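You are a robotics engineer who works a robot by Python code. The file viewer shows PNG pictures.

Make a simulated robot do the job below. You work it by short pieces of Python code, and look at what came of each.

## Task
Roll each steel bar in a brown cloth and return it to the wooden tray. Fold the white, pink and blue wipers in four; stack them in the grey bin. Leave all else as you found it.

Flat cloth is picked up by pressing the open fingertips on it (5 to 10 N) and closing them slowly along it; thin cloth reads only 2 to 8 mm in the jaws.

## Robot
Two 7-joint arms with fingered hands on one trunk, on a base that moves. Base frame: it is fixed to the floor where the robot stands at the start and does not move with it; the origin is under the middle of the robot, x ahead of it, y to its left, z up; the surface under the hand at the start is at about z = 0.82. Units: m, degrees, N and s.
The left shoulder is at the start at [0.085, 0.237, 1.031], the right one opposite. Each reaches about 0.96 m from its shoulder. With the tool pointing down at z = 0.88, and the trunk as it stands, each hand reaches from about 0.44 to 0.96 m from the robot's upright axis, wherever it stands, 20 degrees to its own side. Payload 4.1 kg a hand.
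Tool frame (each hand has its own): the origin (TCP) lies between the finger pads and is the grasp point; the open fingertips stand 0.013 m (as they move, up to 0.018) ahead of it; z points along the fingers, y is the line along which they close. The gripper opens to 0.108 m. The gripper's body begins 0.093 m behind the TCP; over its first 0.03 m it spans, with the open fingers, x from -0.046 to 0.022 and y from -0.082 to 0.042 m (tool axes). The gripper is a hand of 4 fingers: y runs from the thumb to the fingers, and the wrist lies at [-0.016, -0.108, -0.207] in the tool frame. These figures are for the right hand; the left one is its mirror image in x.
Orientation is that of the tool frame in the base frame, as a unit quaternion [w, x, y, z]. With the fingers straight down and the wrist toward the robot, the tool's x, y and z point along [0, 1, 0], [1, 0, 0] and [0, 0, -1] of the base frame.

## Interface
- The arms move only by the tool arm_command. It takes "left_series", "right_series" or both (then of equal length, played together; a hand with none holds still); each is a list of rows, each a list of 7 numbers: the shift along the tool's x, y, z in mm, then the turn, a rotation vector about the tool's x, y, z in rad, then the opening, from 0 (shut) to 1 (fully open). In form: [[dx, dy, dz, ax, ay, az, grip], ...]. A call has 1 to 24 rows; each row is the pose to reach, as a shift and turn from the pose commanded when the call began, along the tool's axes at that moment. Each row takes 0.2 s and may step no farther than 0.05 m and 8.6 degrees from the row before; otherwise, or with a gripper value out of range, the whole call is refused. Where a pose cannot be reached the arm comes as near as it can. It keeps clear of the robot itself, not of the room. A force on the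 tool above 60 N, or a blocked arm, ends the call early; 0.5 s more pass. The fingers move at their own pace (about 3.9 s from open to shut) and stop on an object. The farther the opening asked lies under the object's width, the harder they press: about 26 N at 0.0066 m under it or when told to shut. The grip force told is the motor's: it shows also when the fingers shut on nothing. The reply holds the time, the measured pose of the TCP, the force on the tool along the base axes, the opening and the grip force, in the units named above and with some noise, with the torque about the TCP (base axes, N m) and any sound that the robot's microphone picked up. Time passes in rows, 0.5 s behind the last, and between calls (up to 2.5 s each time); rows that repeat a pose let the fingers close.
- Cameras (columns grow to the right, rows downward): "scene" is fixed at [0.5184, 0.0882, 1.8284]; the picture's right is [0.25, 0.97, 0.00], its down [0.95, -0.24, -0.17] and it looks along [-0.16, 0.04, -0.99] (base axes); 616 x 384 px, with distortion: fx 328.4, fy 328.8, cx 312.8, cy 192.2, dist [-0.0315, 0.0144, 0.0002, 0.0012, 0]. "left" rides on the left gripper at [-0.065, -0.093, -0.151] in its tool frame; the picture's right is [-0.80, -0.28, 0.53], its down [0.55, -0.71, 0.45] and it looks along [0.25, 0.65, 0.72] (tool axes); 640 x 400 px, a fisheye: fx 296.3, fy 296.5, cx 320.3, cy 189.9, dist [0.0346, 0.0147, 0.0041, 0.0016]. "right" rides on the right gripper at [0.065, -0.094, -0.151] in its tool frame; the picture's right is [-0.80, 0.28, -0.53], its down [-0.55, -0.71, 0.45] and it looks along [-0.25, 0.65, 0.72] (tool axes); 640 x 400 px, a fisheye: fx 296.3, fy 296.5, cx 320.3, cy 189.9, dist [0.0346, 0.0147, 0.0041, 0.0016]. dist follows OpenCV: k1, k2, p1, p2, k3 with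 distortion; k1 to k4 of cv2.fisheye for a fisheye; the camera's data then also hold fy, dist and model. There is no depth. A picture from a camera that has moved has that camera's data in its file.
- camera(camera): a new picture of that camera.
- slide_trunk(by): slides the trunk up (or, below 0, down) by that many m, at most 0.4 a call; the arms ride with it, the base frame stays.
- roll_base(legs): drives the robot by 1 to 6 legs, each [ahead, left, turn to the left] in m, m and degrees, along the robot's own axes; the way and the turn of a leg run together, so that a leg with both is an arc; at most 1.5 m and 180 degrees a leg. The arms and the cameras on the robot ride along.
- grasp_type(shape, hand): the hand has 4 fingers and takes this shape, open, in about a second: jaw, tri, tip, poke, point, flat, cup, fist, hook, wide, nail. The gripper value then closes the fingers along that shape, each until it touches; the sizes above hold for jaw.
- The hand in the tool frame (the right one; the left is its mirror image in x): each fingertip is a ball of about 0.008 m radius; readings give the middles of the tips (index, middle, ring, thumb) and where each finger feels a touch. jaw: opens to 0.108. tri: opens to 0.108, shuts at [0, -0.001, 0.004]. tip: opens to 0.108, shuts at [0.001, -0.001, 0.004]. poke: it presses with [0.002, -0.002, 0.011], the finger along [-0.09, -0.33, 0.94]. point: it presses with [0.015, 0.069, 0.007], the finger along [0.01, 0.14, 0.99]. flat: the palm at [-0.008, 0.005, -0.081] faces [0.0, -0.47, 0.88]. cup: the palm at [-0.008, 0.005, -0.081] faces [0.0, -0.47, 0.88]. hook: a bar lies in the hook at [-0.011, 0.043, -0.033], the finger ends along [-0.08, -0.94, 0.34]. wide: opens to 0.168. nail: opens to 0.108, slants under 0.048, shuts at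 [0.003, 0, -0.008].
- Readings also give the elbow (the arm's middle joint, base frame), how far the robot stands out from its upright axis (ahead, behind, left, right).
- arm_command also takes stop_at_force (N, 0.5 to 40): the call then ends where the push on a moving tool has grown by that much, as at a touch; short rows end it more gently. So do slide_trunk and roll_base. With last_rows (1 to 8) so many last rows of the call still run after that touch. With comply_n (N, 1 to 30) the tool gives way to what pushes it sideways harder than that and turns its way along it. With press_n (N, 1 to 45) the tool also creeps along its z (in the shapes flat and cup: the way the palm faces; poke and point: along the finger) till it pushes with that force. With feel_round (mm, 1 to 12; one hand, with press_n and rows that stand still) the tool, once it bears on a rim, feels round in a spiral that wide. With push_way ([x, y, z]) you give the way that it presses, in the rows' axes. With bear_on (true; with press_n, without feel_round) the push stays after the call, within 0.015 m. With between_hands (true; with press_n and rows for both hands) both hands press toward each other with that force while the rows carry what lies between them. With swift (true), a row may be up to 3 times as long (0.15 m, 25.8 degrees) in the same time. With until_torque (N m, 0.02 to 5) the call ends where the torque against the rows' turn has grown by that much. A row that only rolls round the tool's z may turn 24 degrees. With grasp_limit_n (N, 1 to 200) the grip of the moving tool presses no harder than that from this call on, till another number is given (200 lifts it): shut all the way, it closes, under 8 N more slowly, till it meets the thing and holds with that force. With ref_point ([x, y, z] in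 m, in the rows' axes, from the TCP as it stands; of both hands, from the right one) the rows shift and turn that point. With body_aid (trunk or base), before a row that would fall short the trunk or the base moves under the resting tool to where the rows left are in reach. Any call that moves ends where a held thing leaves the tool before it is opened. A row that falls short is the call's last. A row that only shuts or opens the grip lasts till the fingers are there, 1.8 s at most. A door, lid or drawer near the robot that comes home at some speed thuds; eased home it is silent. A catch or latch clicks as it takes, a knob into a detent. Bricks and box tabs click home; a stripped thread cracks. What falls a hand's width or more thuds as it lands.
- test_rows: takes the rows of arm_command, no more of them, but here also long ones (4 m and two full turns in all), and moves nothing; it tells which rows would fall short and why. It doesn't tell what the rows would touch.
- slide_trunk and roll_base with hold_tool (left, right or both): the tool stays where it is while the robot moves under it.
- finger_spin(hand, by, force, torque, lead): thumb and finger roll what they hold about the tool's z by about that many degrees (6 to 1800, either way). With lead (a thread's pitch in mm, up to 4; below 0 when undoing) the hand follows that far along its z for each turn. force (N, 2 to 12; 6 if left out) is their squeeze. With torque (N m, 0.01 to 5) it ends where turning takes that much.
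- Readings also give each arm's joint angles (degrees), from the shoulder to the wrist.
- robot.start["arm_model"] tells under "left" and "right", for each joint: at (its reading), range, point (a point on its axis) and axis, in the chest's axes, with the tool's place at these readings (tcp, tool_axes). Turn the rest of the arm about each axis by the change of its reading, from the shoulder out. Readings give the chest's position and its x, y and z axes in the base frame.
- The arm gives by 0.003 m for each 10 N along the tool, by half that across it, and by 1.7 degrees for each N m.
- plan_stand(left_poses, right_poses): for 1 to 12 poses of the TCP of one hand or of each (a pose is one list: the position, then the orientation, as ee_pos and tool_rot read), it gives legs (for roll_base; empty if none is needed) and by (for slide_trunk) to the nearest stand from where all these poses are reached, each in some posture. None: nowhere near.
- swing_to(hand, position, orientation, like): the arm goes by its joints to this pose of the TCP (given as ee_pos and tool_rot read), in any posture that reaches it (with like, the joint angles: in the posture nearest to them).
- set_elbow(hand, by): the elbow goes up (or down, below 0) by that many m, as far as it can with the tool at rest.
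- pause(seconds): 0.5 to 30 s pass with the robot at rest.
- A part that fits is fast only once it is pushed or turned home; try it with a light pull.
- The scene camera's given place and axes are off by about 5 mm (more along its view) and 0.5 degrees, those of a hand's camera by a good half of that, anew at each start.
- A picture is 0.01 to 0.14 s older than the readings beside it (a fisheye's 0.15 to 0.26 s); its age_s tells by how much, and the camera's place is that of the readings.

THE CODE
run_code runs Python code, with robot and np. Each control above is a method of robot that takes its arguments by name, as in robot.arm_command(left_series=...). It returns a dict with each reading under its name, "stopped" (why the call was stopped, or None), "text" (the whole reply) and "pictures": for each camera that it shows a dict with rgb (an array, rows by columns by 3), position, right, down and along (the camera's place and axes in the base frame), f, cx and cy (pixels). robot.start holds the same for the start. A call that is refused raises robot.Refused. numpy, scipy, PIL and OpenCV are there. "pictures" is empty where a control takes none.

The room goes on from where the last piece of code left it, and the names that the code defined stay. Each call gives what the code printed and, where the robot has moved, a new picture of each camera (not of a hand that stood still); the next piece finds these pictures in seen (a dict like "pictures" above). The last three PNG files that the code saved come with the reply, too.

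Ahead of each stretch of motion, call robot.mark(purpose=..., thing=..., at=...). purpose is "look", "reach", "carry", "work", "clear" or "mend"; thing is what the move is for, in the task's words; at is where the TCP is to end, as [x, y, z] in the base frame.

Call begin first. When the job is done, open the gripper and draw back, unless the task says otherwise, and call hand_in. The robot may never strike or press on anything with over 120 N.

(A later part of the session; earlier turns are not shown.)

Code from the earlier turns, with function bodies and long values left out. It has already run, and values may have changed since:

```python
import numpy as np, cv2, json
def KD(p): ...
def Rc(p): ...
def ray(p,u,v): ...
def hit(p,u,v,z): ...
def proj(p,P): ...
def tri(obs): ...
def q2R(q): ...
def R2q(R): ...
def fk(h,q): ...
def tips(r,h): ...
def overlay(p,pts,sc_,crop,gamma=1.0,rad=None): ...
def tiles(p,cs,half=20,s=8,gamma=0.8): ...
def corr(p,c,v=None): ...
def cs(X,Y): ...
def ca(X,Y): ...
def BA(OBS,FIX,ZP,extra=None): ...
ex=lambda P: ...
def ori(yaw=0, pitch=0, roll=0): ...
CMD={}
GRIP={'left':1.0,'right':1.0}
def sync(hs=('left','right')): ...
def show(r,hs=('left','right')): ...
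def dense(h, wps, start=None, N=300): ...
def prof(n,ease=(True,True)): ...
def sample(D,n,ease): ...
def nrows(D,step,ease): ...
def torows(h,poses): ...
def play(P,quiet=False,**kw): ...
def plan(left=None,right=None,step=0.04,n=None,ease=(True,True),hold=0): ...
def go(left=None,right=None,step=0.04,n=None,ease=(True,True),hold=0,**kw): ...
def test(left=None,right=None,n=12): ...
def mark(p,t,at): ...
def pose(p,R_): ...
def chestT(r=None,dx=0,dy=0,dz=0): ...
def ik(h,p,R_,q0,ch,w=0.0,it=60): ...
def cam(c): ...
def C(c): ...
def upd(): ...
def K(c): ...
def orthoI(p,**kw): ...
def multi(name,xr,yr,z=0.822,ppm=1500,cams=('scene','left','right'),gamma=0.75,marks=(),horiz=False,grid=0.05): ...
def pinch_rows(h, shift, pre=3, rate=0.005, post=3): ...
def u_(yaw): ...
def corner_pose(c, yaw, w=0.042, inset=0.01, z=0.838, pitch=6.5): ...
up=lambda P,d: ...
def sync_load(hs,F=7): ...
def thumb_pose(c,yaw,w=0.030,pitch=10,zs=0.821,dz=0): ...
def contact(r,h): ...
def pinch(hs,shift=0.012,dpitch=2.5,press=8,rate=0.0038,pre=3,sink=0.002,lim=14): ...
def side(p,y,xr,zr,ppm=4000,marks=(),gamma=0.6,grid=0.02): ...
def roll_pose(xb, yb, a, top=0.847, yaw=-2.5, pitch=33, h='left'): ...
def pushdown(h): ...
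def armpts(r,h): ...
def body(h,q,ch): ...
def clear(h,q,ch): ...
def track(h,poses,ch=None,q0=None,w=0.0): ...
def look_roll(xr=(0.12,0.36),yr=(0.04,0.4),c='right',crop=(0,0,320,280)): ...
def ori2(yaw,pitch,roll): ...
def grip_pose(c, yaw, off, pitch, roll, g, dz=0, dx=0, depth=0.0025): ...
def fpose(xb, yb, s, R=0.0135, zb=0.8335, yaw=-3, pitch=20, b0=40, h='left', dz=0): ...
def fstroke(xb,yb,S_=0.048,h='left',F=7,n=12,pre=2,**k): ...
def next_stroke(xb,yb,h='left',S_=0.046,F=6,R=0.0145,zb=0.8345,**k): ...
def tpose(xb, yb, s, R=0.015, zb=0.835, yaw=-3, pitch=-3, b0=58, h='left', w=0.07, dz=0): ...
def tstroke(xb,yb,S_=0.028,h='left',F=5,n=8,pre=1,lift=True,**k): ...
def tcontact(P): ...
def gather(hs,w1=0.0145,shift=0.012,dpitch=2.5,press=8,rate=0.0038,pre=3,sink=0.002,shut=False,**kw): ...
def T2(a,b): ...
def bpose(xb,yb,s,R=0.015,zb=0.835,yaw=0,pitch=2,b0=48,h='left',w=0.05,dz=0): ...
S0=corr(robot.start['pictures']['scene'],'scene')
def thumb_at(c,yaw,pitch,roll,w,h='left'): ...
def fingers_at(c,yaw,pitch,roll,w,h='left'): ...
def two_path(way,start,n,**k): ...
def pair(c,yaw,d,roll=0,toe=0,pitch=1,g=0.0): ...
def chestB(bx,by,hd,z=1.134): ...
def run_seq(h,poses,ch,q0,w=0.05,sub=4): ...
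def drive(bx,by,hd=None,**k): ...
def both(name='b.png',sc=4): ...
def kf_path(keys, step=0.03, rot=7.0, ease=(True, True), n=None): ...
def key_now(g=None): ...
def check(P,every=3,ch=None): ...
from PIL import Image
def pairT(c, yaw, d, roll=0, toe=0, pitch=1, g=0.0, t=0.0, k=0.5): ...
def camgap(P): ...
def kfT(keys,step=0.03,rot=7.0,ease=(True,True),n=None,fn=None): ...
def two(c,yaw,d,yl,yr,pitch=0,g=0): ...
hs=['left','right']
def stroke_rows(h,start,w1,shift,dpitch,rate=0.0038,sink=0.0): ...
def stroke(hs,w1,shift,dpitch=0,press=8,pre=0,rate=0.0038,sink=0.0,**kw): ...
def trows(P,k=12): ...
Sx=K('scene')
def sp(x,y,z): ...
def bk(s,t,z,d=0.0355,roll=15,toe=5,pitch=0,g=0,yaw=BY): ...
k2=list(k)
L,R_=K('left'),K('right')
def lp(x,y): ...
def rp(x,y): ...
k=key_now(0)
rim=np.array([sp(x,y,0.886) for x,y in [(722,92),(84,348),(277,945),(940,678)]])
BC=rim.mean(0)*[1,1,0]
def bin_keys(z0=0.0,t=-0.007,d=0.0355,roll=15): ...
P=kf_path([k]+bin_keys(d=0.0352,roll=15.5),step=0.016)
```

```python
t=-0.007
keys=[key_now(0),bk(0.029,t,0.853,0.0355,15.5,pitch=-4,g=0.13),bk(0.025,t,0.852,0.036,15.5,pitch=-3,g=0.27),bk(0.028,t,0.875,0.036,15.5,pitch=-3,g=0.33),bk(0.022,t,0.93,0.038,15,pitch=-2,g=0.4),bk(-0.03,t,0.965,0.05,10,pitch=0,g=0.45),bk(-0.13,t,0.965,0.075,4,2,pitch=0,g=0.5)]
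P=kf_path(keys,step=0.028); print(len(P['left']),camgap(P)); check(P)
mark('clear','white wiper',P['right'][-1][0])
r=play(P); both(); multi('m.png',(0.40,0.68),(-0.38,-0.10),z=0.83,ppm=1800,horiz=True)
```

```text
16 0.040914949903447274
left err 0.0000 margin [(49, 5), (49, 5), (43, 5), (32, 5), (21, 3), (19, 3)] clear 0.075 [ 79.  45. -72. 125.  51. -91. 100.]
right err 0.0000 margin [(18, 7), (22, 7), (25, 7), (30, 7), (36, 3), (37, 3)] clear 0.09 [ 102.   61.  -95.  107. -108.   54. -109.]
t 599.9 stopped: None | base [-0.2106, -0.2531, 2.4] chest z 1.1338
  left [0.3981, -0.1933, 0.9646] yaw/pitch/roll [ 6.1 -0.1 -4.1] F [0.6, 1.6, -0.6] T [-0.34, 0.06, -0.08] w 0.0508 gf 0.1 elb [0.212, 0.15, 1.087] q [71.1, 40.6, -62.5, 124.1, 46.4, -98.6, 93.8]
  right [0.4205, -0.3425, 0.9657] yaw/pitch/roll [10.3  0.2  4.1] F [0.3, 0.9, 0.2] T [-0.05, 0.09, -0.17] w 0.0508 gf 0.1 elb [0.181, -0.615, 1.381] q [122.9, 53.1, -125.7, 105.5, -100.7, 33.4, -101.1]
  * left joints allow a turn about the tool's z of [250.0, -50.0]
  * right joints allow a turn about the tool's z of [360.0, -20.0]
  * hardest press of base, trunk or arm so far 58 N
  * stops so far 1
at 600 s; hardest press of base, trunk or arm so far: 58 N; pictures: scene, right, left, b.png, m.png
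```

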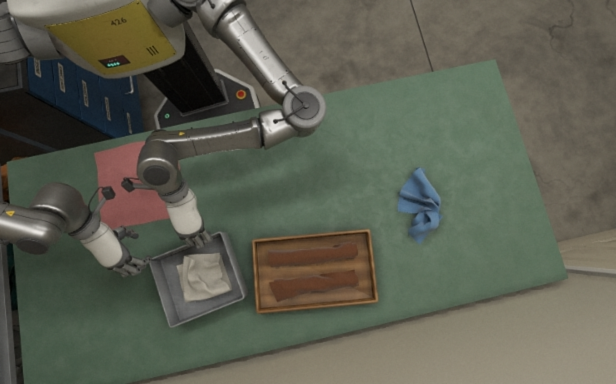

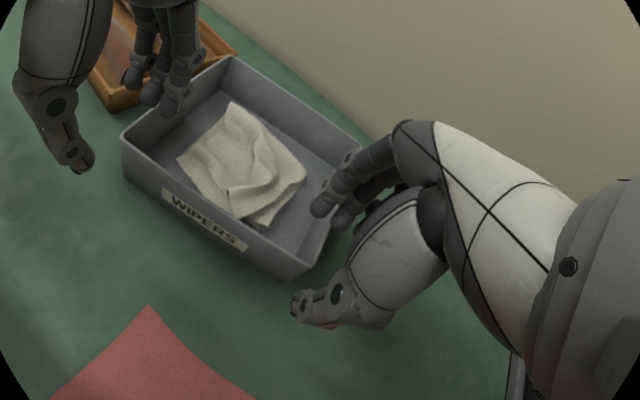

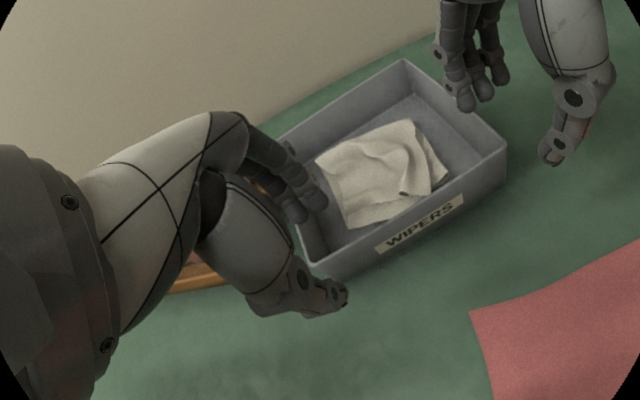

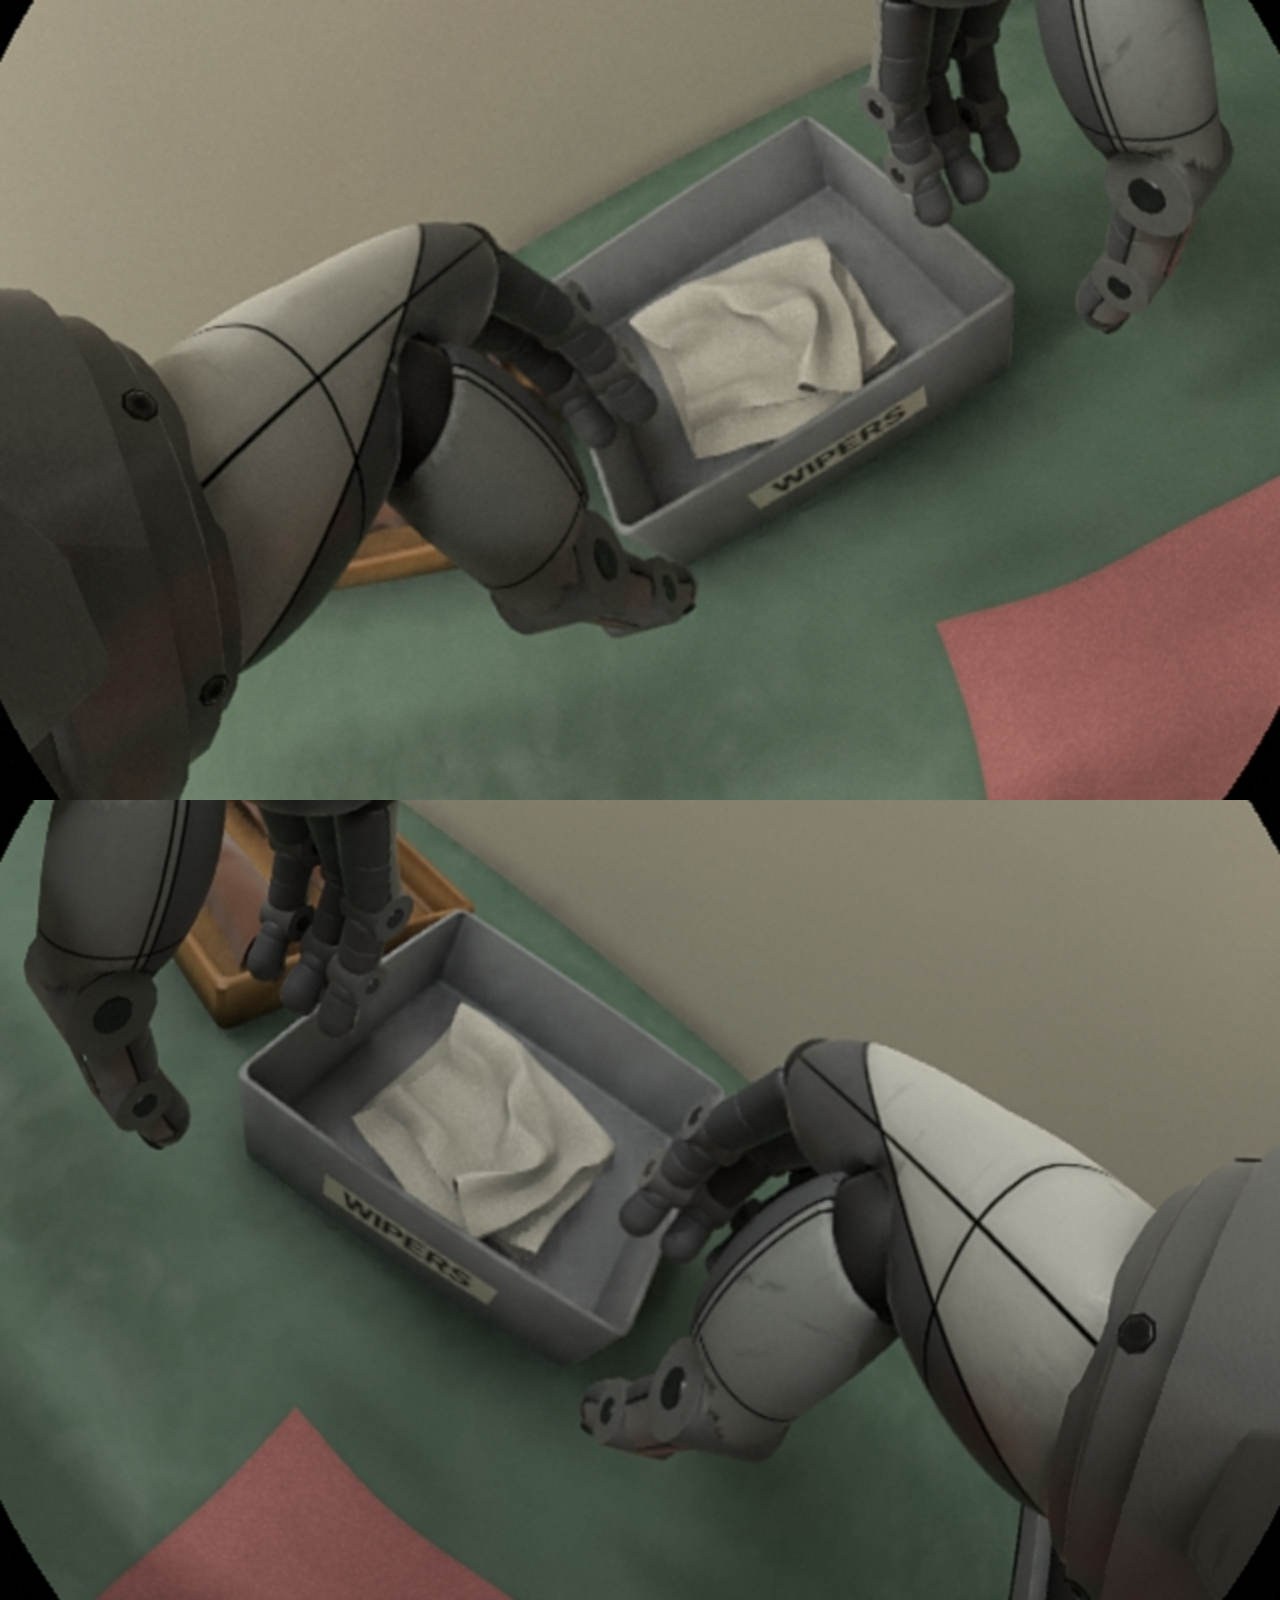

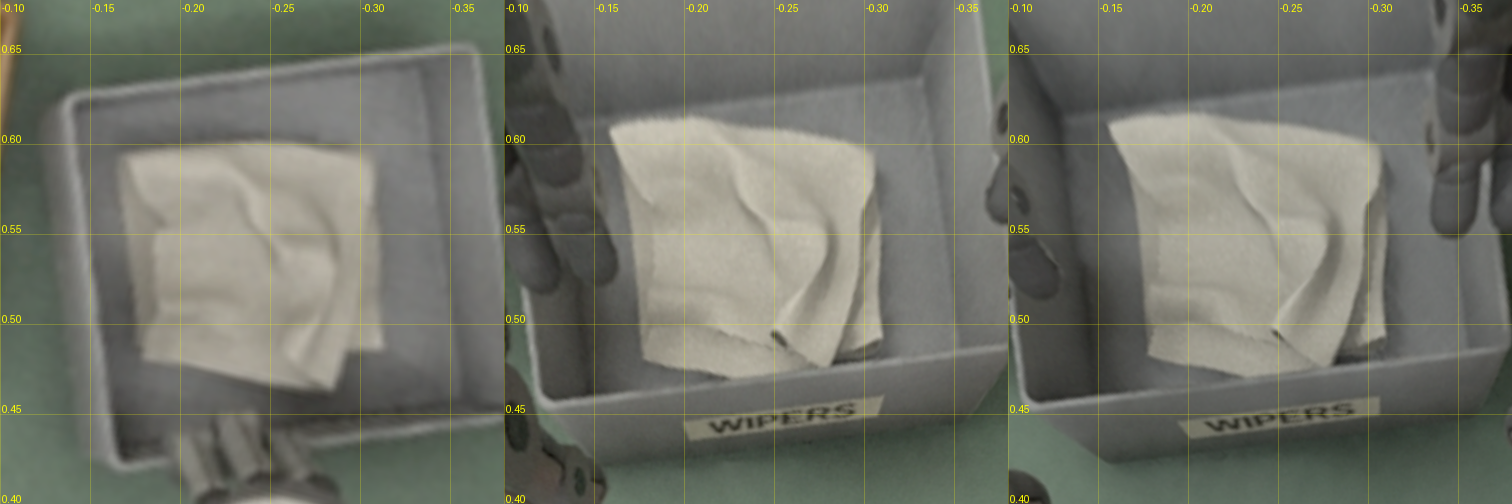

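```python
mark('reach','pink wiper',[0.185,-0.46,0.965])
r=drive(-0.425,-0.26,-8.0)
both(); multi('m.png',(0.02,0.40),(-0.58,-0.20),z=0.822,ppm=1400,horiz=True)
Image.fromarray(orthoI(S0,xr=(0.02,0.40),yr=(-0.58,-0.20),z=0.822,ppm=2400,gamma=0.75,grid=0.02)).save('a.png')
```

```text
t 601.9 stopped: None | base [-0.4159, -0.2657, -7.8] chest z 1.1339
  left [0.1839, -0.3133, 0.9661] yaw/pitch/roll [-4.5 -0.  -4.1] F [1.6, 1.2, 0.8] T [-0.22, 0.24, -0.15] w 0.0509 gf 0.1 elb [0.065, 0.058, 1.087] q [71.2, 40.7, -62.4, 124.1, 46.6, -98.7, 93.8]
  right [0.1781, -0.4641, 0.9668] yaw/pitch/roll [-0.7  0.3  4.2] F [-1.3, -0.4, -1.9] T [0.17, -0.37, 0.04] w 0.0509 gf 0.1 elb [-0.105, -0.688, 1.381] q [123.0, 53.0, -125.6, 105.6, -100.8, 33.8, -100.4]
  * hardest press of base, trunk or arm so far 58 N
  * stops so far 1
at 602 s; hardest press of base, trunk or arm so far: 58 N; pictures: scene, right, left, b.png, m.png, a.png
```

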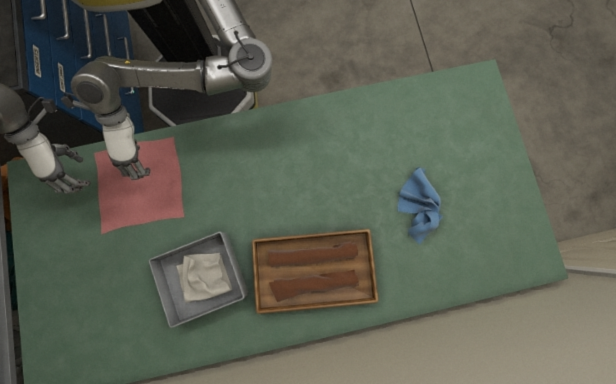

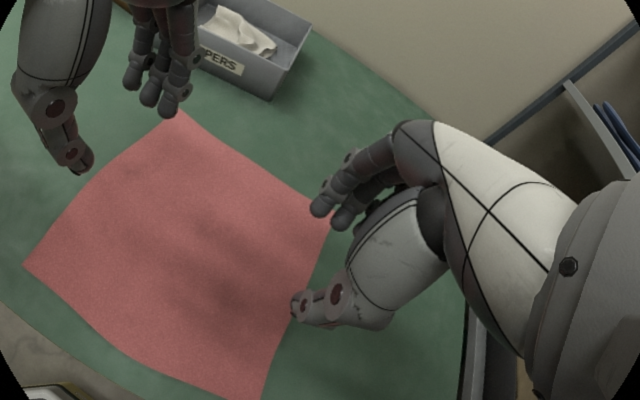

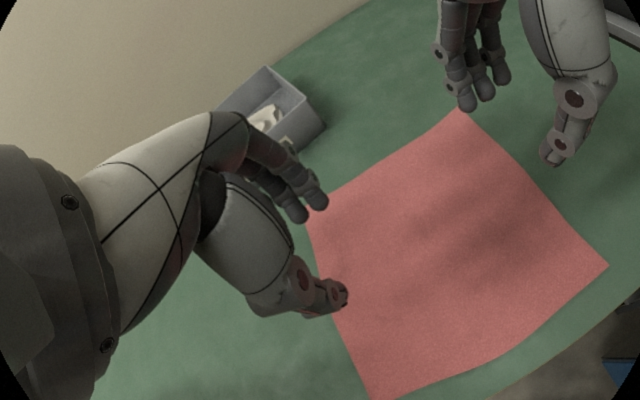

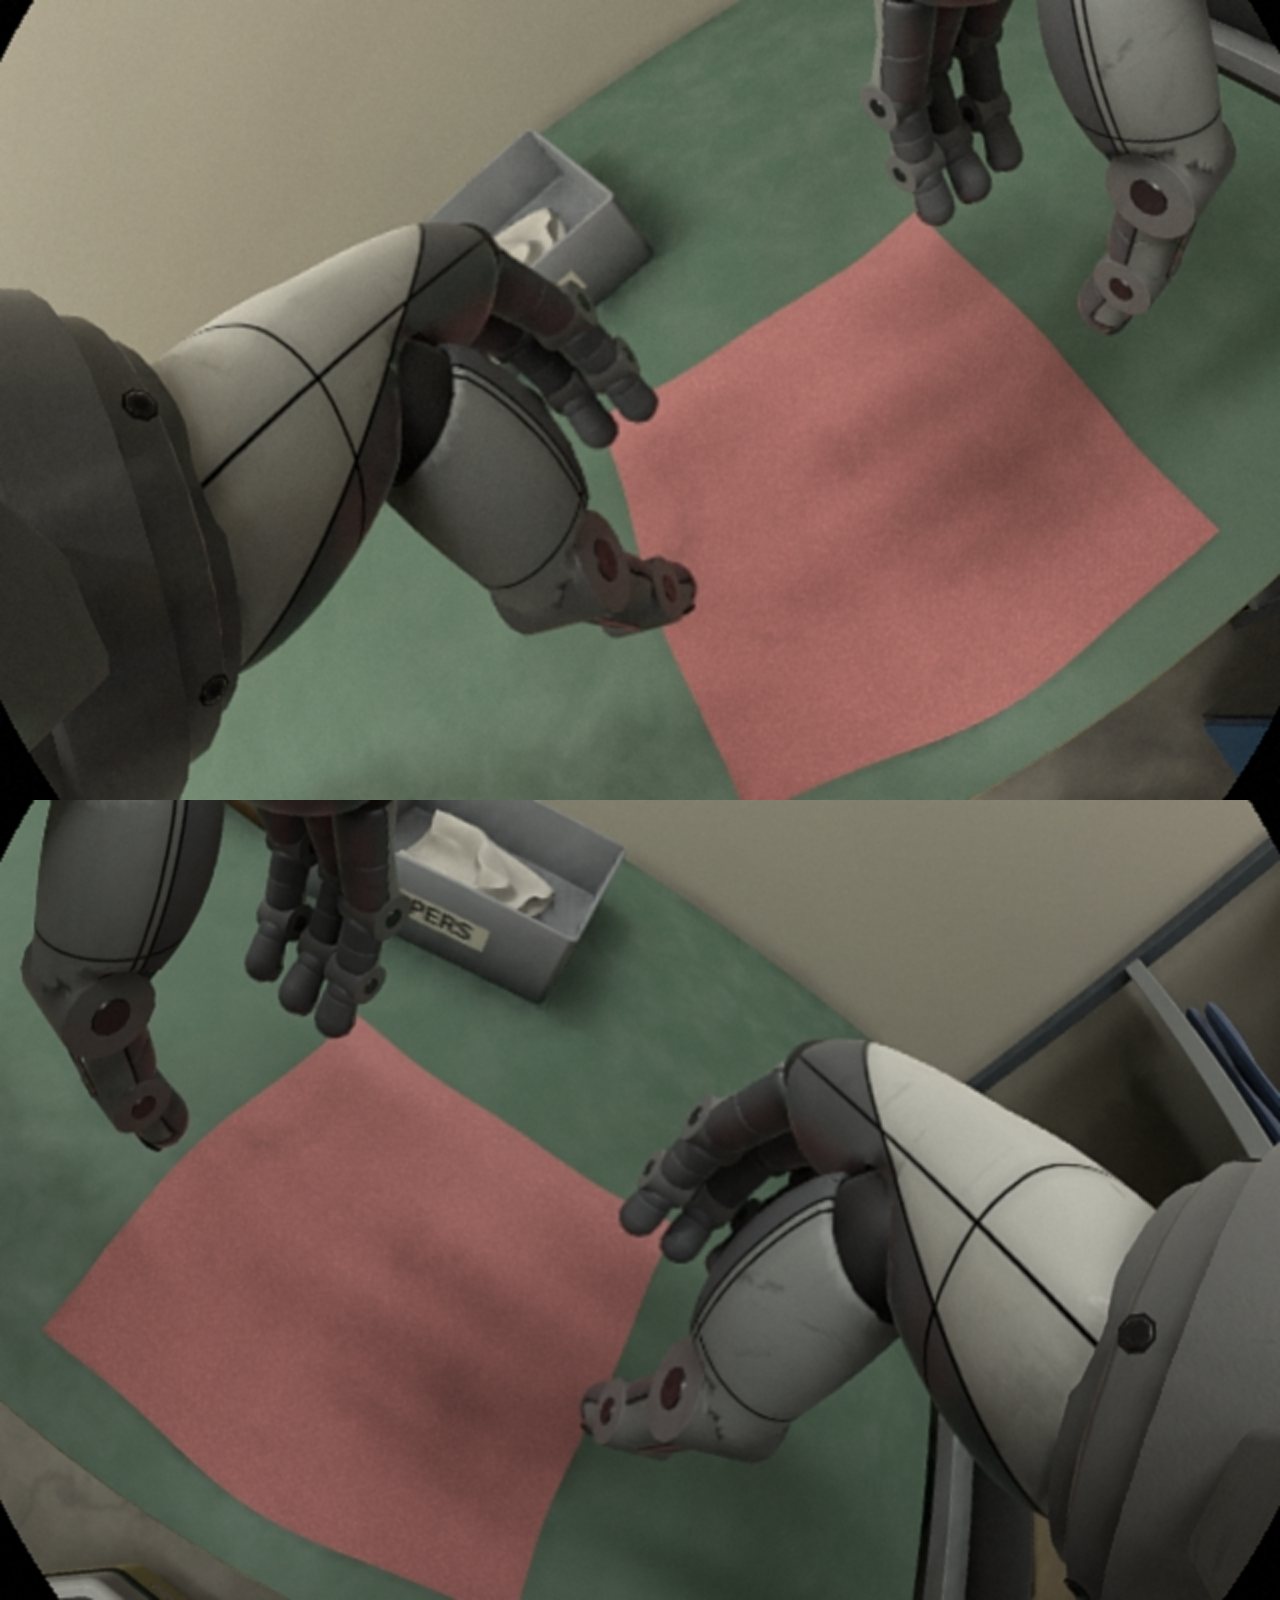

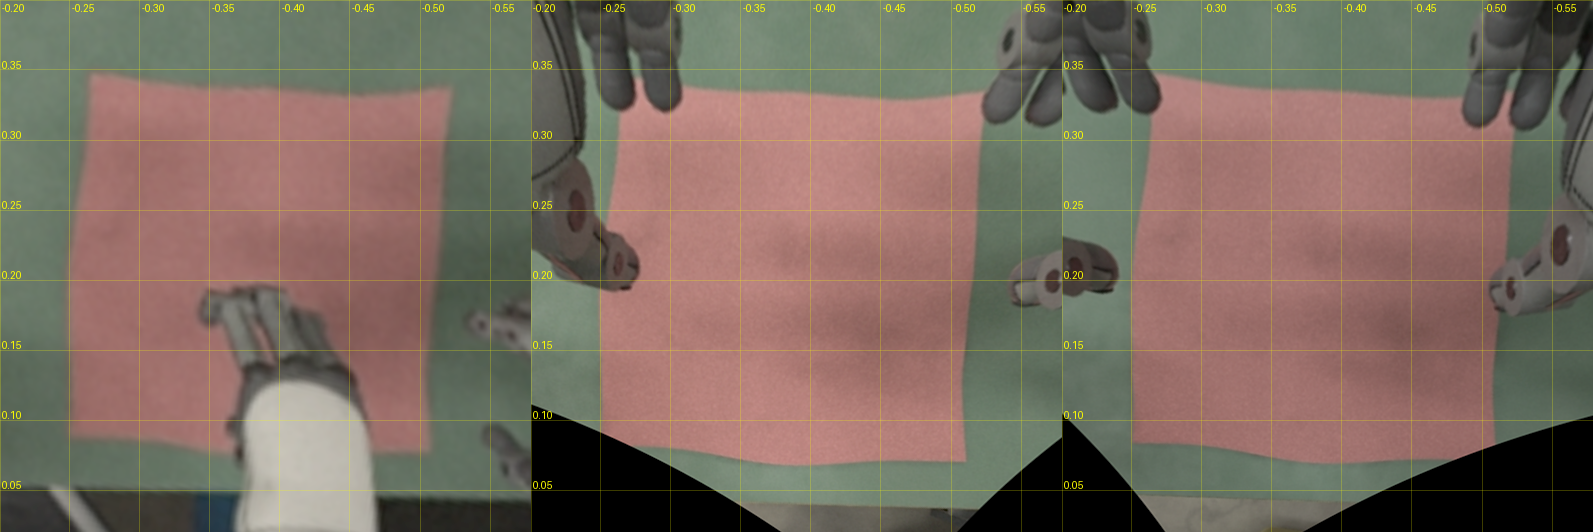

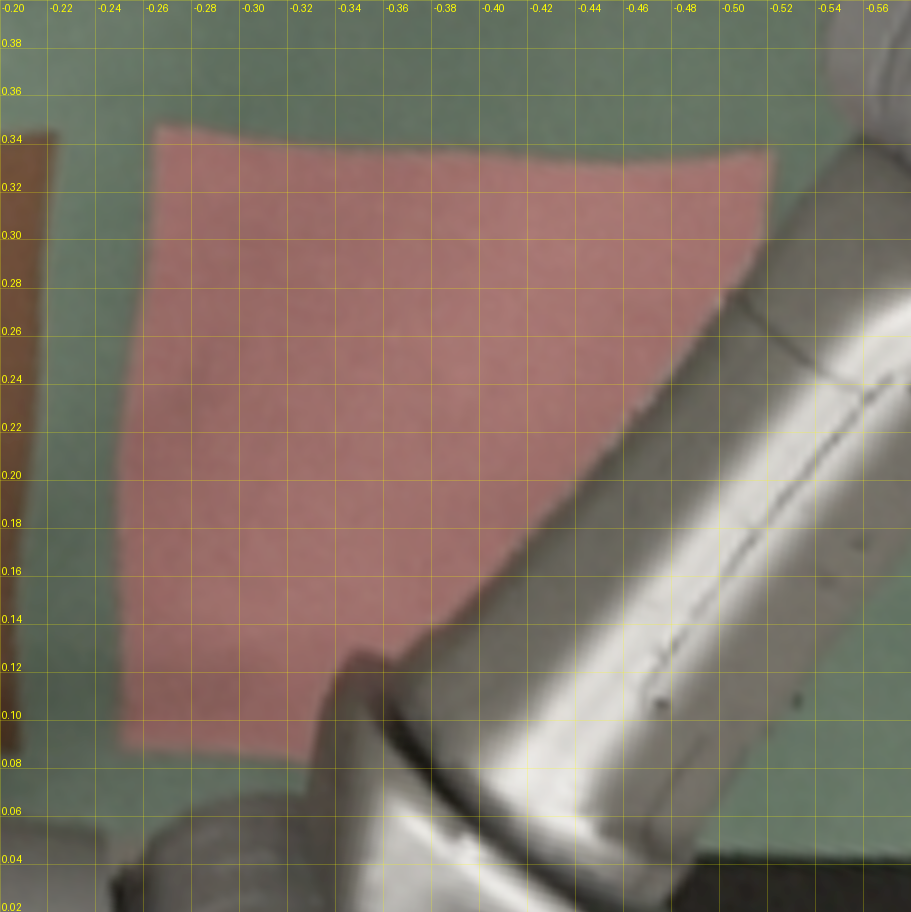

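```python
g=0.066/0.108
a=pair([0.2045,-0.3835,0.88],-3.1,0.106,1,0,0.8,g); b=pair([0.2065,-0.3835,0.8345],-3.1,0.108,0,0,0.8,g)
P=plan(left=[a[0],b[0]],right=[a[1],b[1]],step=0.028); check(P)
mark('reach','pink wiper',b[1][0])
r=play(P)
mark('work','pink wiper',b[1][0])
r=gather(hs,w1=0.018,shift=-0.009,dpitch=1.4,press=10,pre=3,sink=0.001)
both()
```

```text
left err 0.0000 margin [(20, 3), (24, 3), (26, 3)] clear 0.134 [ 66.  43. -79. 117.  34. -86.  97.]
right err 0.0000 margin [(25, 7), (31, 7), (34, 7)] clear 0.142 [  96.   52. -107.  101. -124.   47.  -95.]
t 603.8 stopped: None | base [-0.4157, -0.2657, -7.8] chest z 1.1332
  left [0.2134, -0.2756, 0.834] yaw/pitch/roll [-3.2  0.6  0.1] F [2.2, 1.7, 0.2] T [-0.4, 0.38, -0.03] w 0.0666 gf 0.1 elb [0.041, 0.082, 1.021] q [60.8, 41.0, -72.2, 116.9, 31.3, -89.5, 91.2]
  right [0.2022, -0.491, 0.8343] yaw/pitch/roll [-3.1  0.6  0.2] F [0.1, 0.1, 2.4] T [-0.06, 0.0, 0.12] w 0.068 gf 5.2 elb [-0.045, -0.673, 1.296] q [108.4, 45.1, -124.5, 100.3, -122.9, 36.6, -83.0]
  * left joints allow a turn about the tool's z of [250.0, -80.0]
  * right joints allow a turn about the tool's z of [330.0, -120.0]
  * hardest press of base, trunk or arm so far 58 N
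  * stops so far 1
t 604.7 stopped: stopped in row 3 (right hand): the held thing left the tool; the commanded pose is now the measured one | base [-0.4157, -0.2657, -7.8] chest z 1.133
  left [0.2144, -0.276, 0.8332] yaw/pitch/roll [-3.2  0.7  0.1] F [1.5, 0.9, 1.3] T [-0.35, 0.17, -0.15] w 0.0646 gf 0.1 elb [0.04, 0.082, 1.02] q [60.7, 40.9, -72.1, 116.7, 31.2, -89.4, 91.1]
  right [0.2021, -0.4905, 0.8337] yaw/pitch/roll [-3.1  0.6  0.2] F [-0.6, 0.0, 0.9] T [-0.01, -0.16, 0.23] w 0.0672 gf 0.0 elb [-0.044, -0.672, 1.296] q [108.3, 45.0, -124.5, 100.2, -122.7, 36.6, -83.1]
  * left joints allow a turn about the tool's z of [250.0, -80.0]
  * right joints allow a turn about the tool's z of [330.0, -120.0]
  * hardest press of base, trunk or arm so far 58 N
  * stops so far 1
  * stopped in row 3 (right hand) the held thing left the tool; the commanded pose is now the measured one
left [[-0.009, 0.0393, 0.0051], [0.0107, 0.0398, 0.0039], [0.0283, 0.0391, 0.0002], [0.0041, -0.0414, 0.0023]] tips z [0.8286 0.8298 0.8335 0.8304]
right [[0.009, 0.0402, 0.0037], [-0.0102, 0.0395, 0.0044], [-0.0282, 0.0403, 0.0002], [-0.0052, -0.0436, 0.0034]] tips z [0.8305 0.8297 0.8339 0.8298]
at 605 s; hardest press of base, trunk or arm so far: 58 N; pictures: scene, right, left, b.png
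```

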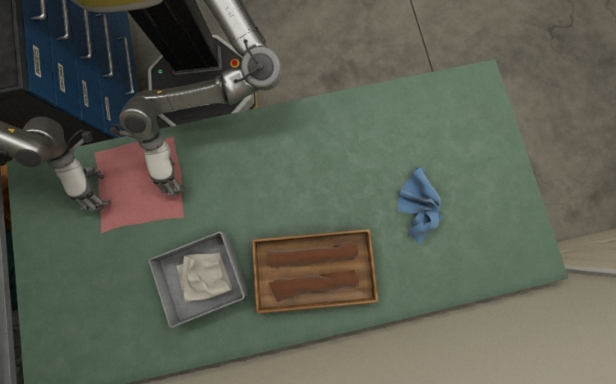

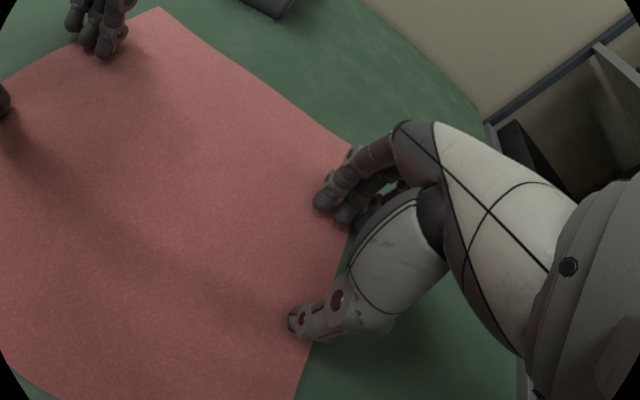

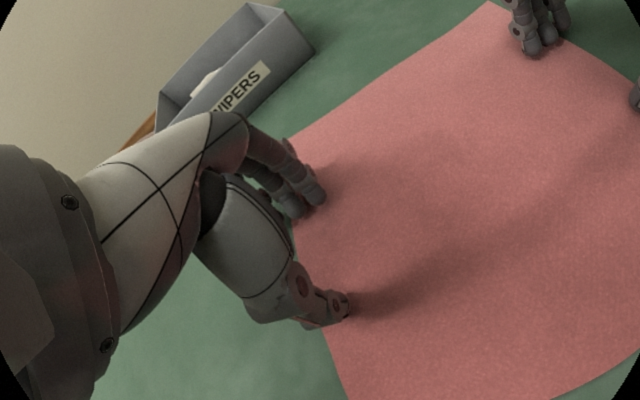

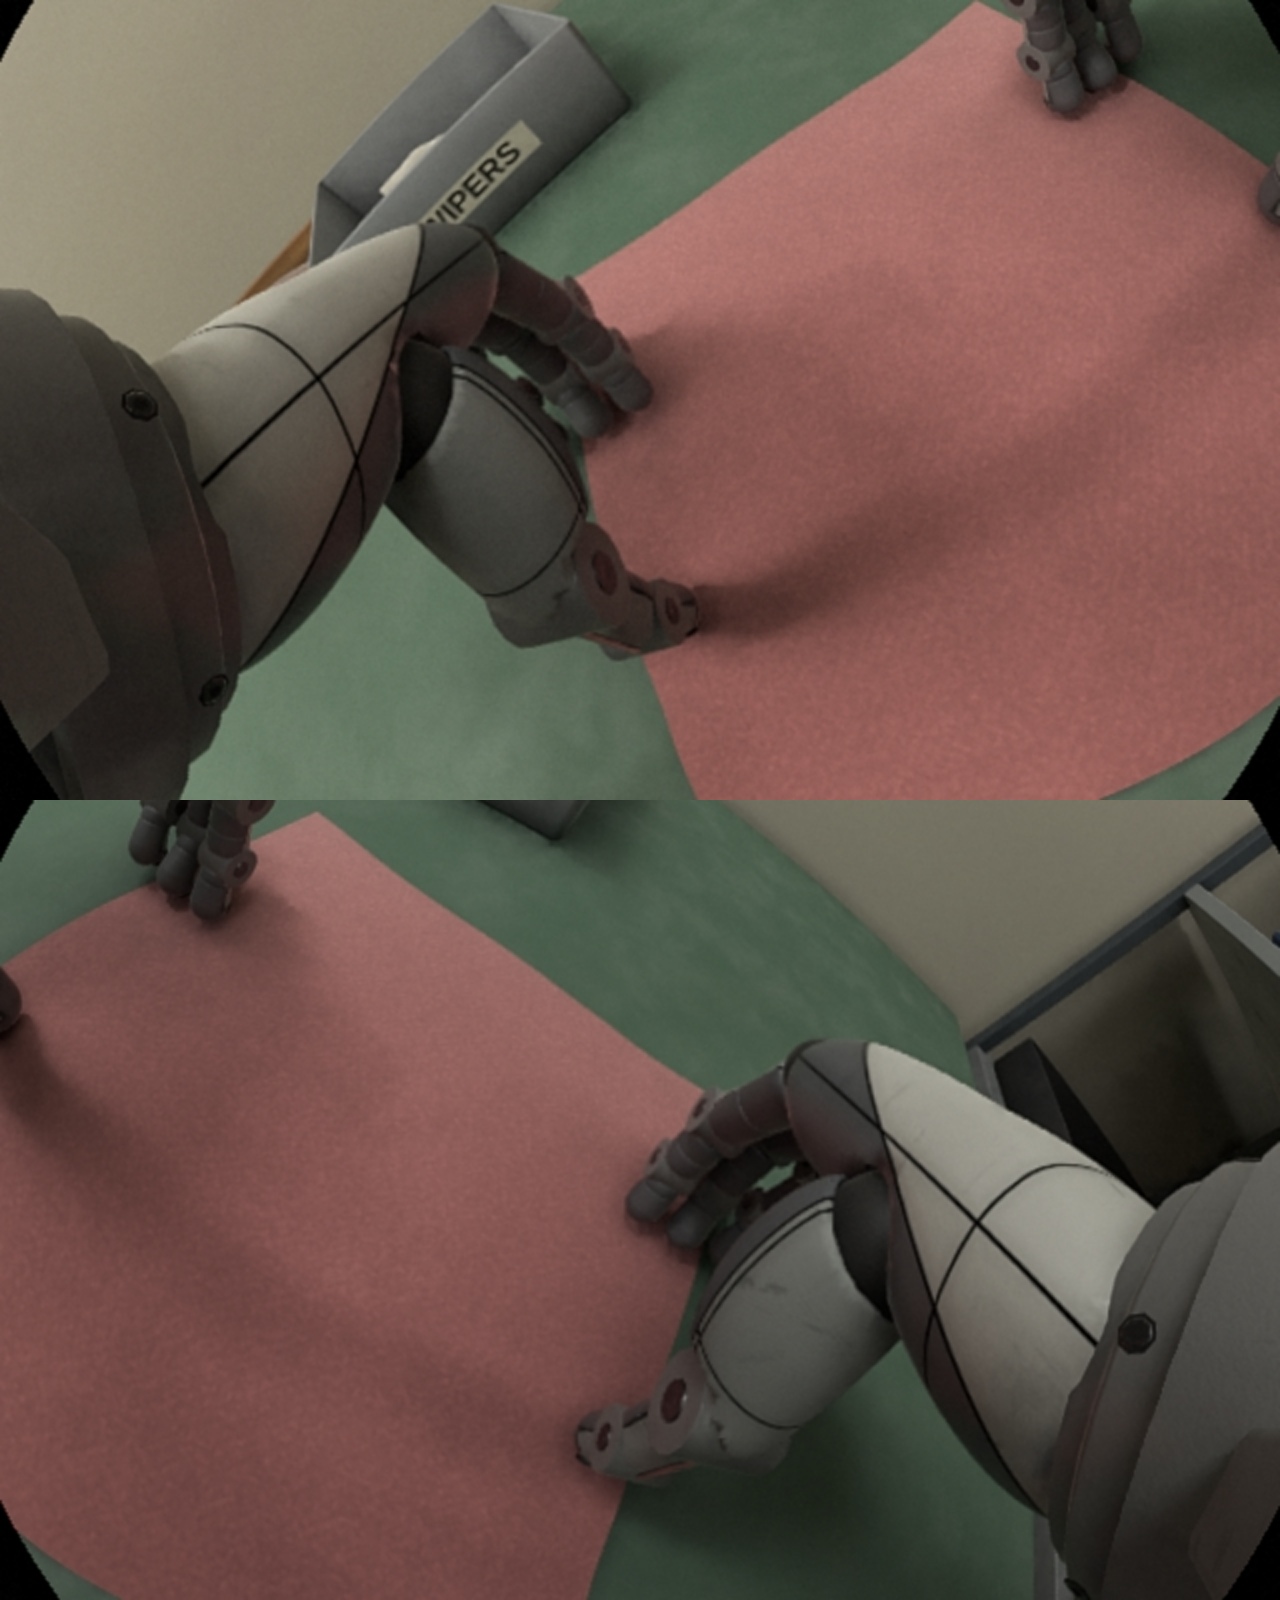

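```python
for i,h in enumerate(hs): CMD[h]=(b[i][0]-[0,0,0.001],b[i][1]); GRIP[h]=g
sync(hs)
r=gather(hs,w1=0.018,shift=-0.009,dpitch=1.4,press=10,pre=3,sink=0.001)
both()
```

```text
t 608.6 stopped: None | base [-0.4156, -0.2657, -7.8] chest z 1.1333
  left [0.2062, -0.2752, 0.8305] yaw/pitch/roll [-3.1  2.5 -0. ] F [4.3, 0.0, 11.6] T [-0.34, 0.12, -0.12] w 0.0191 gf 9.5 elb [0.037, 0.084, 1.013] q [59.5, 40.8, -72.9, 118.2, 27.8, -90.1, 92.4]
  right [0.194, -0.4901, 0.8339] yaw/pitch/roll [-3.2  1.4  0.1] F [3.1, 0.3, 10.5] T [-0.11, 0.4, 0.07] w 0.0634 gf 0.0 elb [-0.046, -0.676, 1.294] q [107.9, 45.6, -123.5, 102.4, -125.7, 38.7, -80.5]
  * left joints allow a turn about the tool's z of [250.0, -80.0]
  * right joints allow a turn about the tool's z of [330.0, -120.0]
  * hardest press of base, trunk or arm so far 58 N
  * stops so far 1
left [[-0.0086, 0.0135, 0.0018], [0.0109, 0.0148, 0.0021], [0.0279, 0.0142, 0.0007], [-0.0013, -0.0048, -0.0021]] tips z [0.8293 0.829  0.8304 0.8324]
right [[0.0086, 0.0405, 0.0037], [-0.0091, 0.0401, 0.0038], [-0.0282, 0.0403, 0.0002], [-0.0048, -0.0387, 0.0016]] tips z [0.8312 0.831  0.8346 0.8314]
at 609 s; hardest press of base, trunk or arm so far: 58 N; pictures: scene, right, left, b.png
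```

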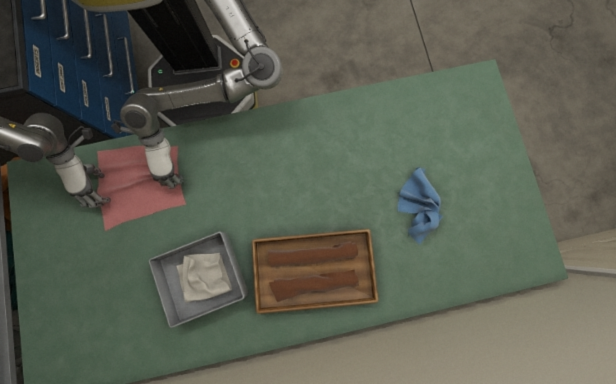

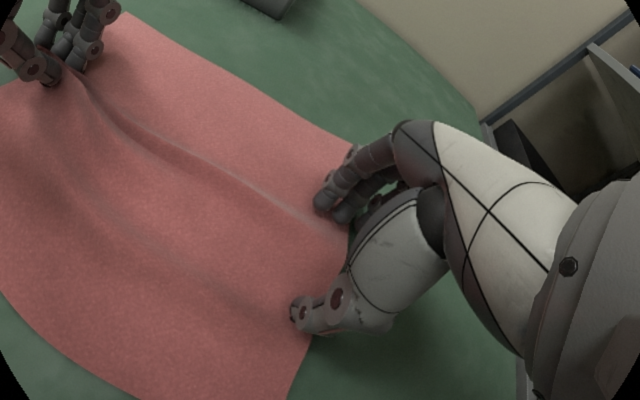

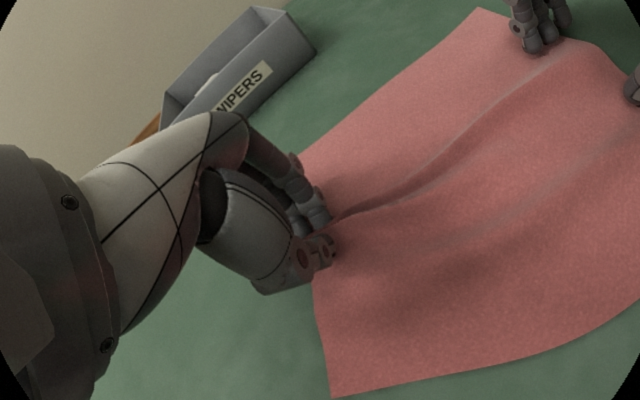

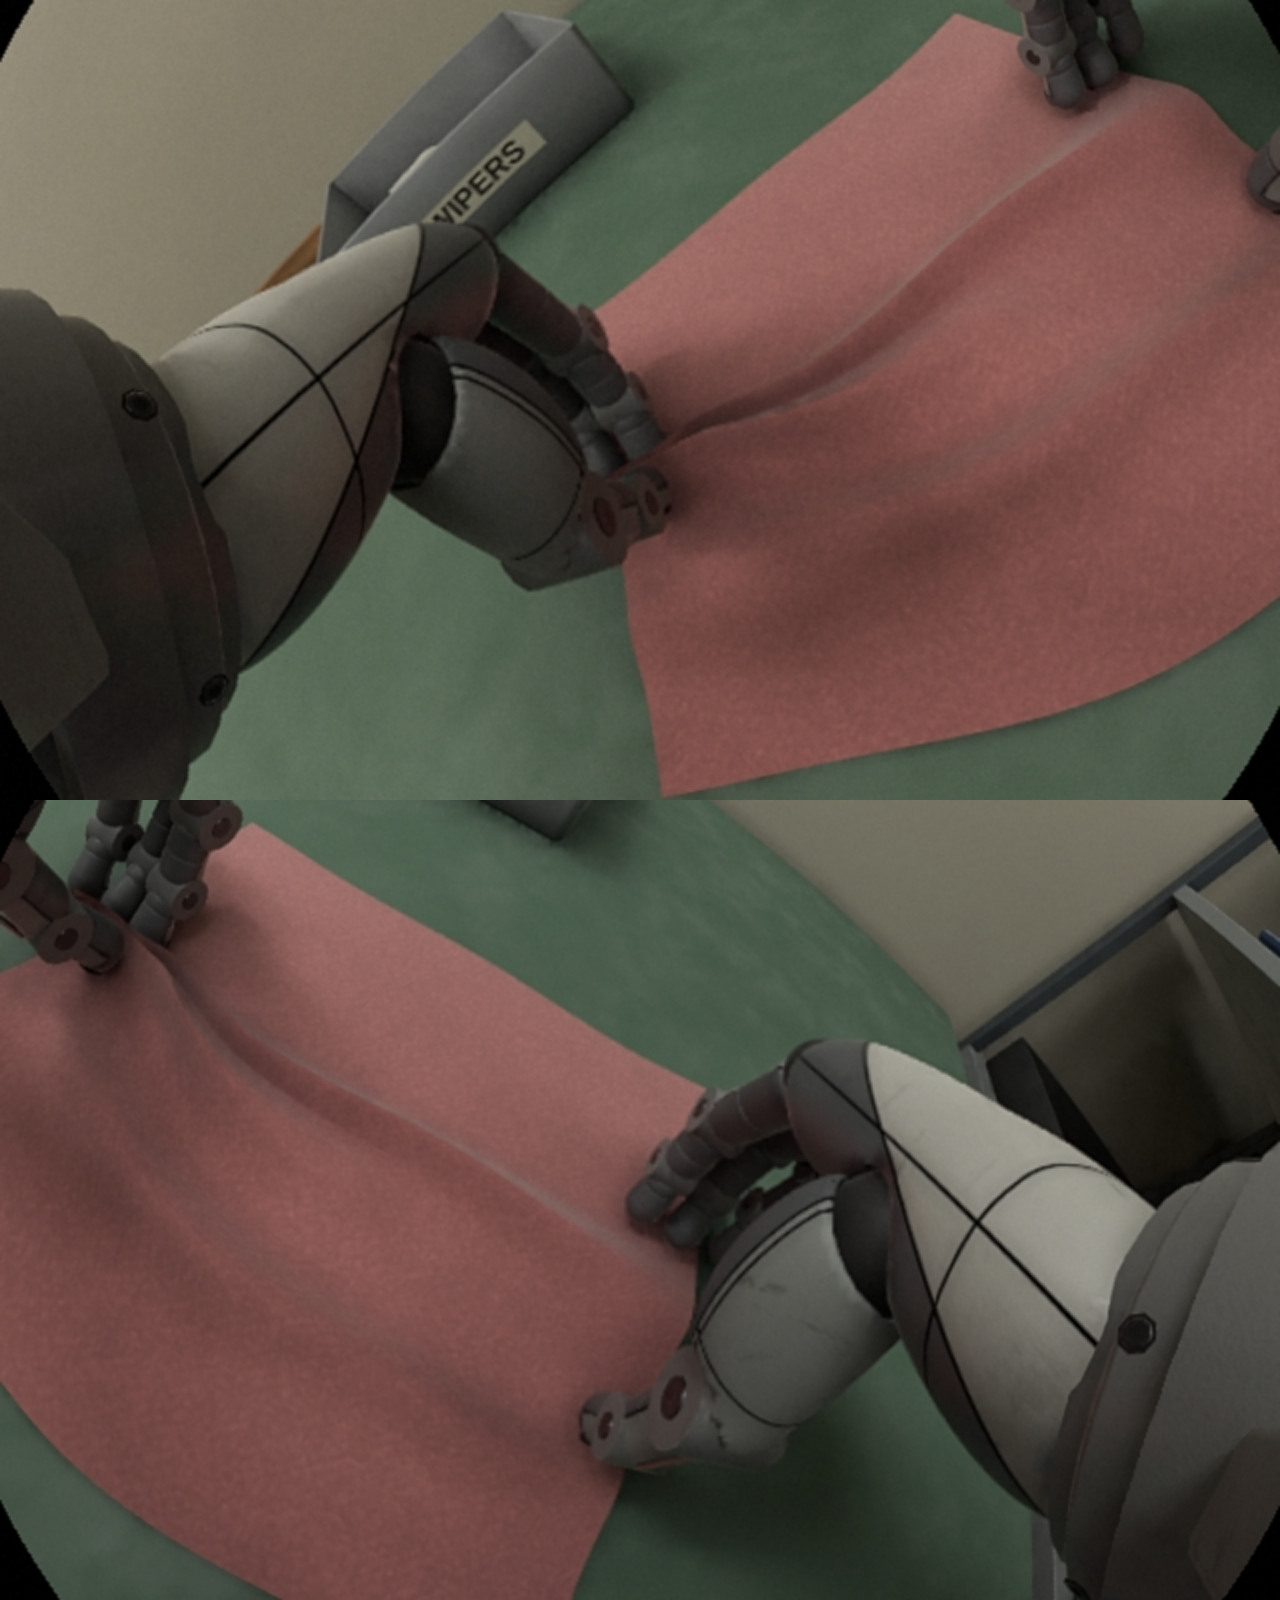

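```python
GRIP['right']=0.063/0.108
r=stroke(['right'],0.018,0.0,1.0,press=9,pre=1,sink=0.001,grasp_limit_n=200)
both()
a=overlay(K('left'),[],7,(460,0,640,130),0.8)
b_=overlay(K('right'),[],7,(0,10,180,140),0.8)
Image.fromarray(np.vstack([a,b_])).save('a.png')
```

```text
t 611.7 stopped: None | base [-0.4157, -0.2657, -7.8] chest z 1.1333
  right [0.1935, -0.4901, 0.8319] yaw/pitch/roll [-3.3  3.1  0.4] F [1.3, -0.7, 10.6] T [0.05, 0.01, -0.06] w 0.0158 gf 6.5 elb [-0.0461, -0.681, 1.288] q [106.7, 46.2, -122.1, 103.8, -130.0, 40.6, -77.4]
  * left_touch [None, None, None, [-0.0057, -0.0108, 0.0118]]
  * right joints allow a turn about the tool's z of [320.0, -120.0]
  * hardest press of base, trunk or arm so far 58 N
  * stops so far 1
right [[0.0075, 0.0132, 0.0032], [-0.01, 0.0135, 0.003], [-0.0275, 0.013, 0.0001], [0.0018, -0.0033, -0.0014]] tips [[0.2073, -0.4834, 0.8295], [0.2065, -0.5009, 0.8296], [0.2049, -0.5183, 0.8323], [0.1902, -0.4881, 0.8331]]
at 612 s; hardest press of base, trunk or arm so far: 58 N; pictures: scene, right, left, b.png, a.png
```

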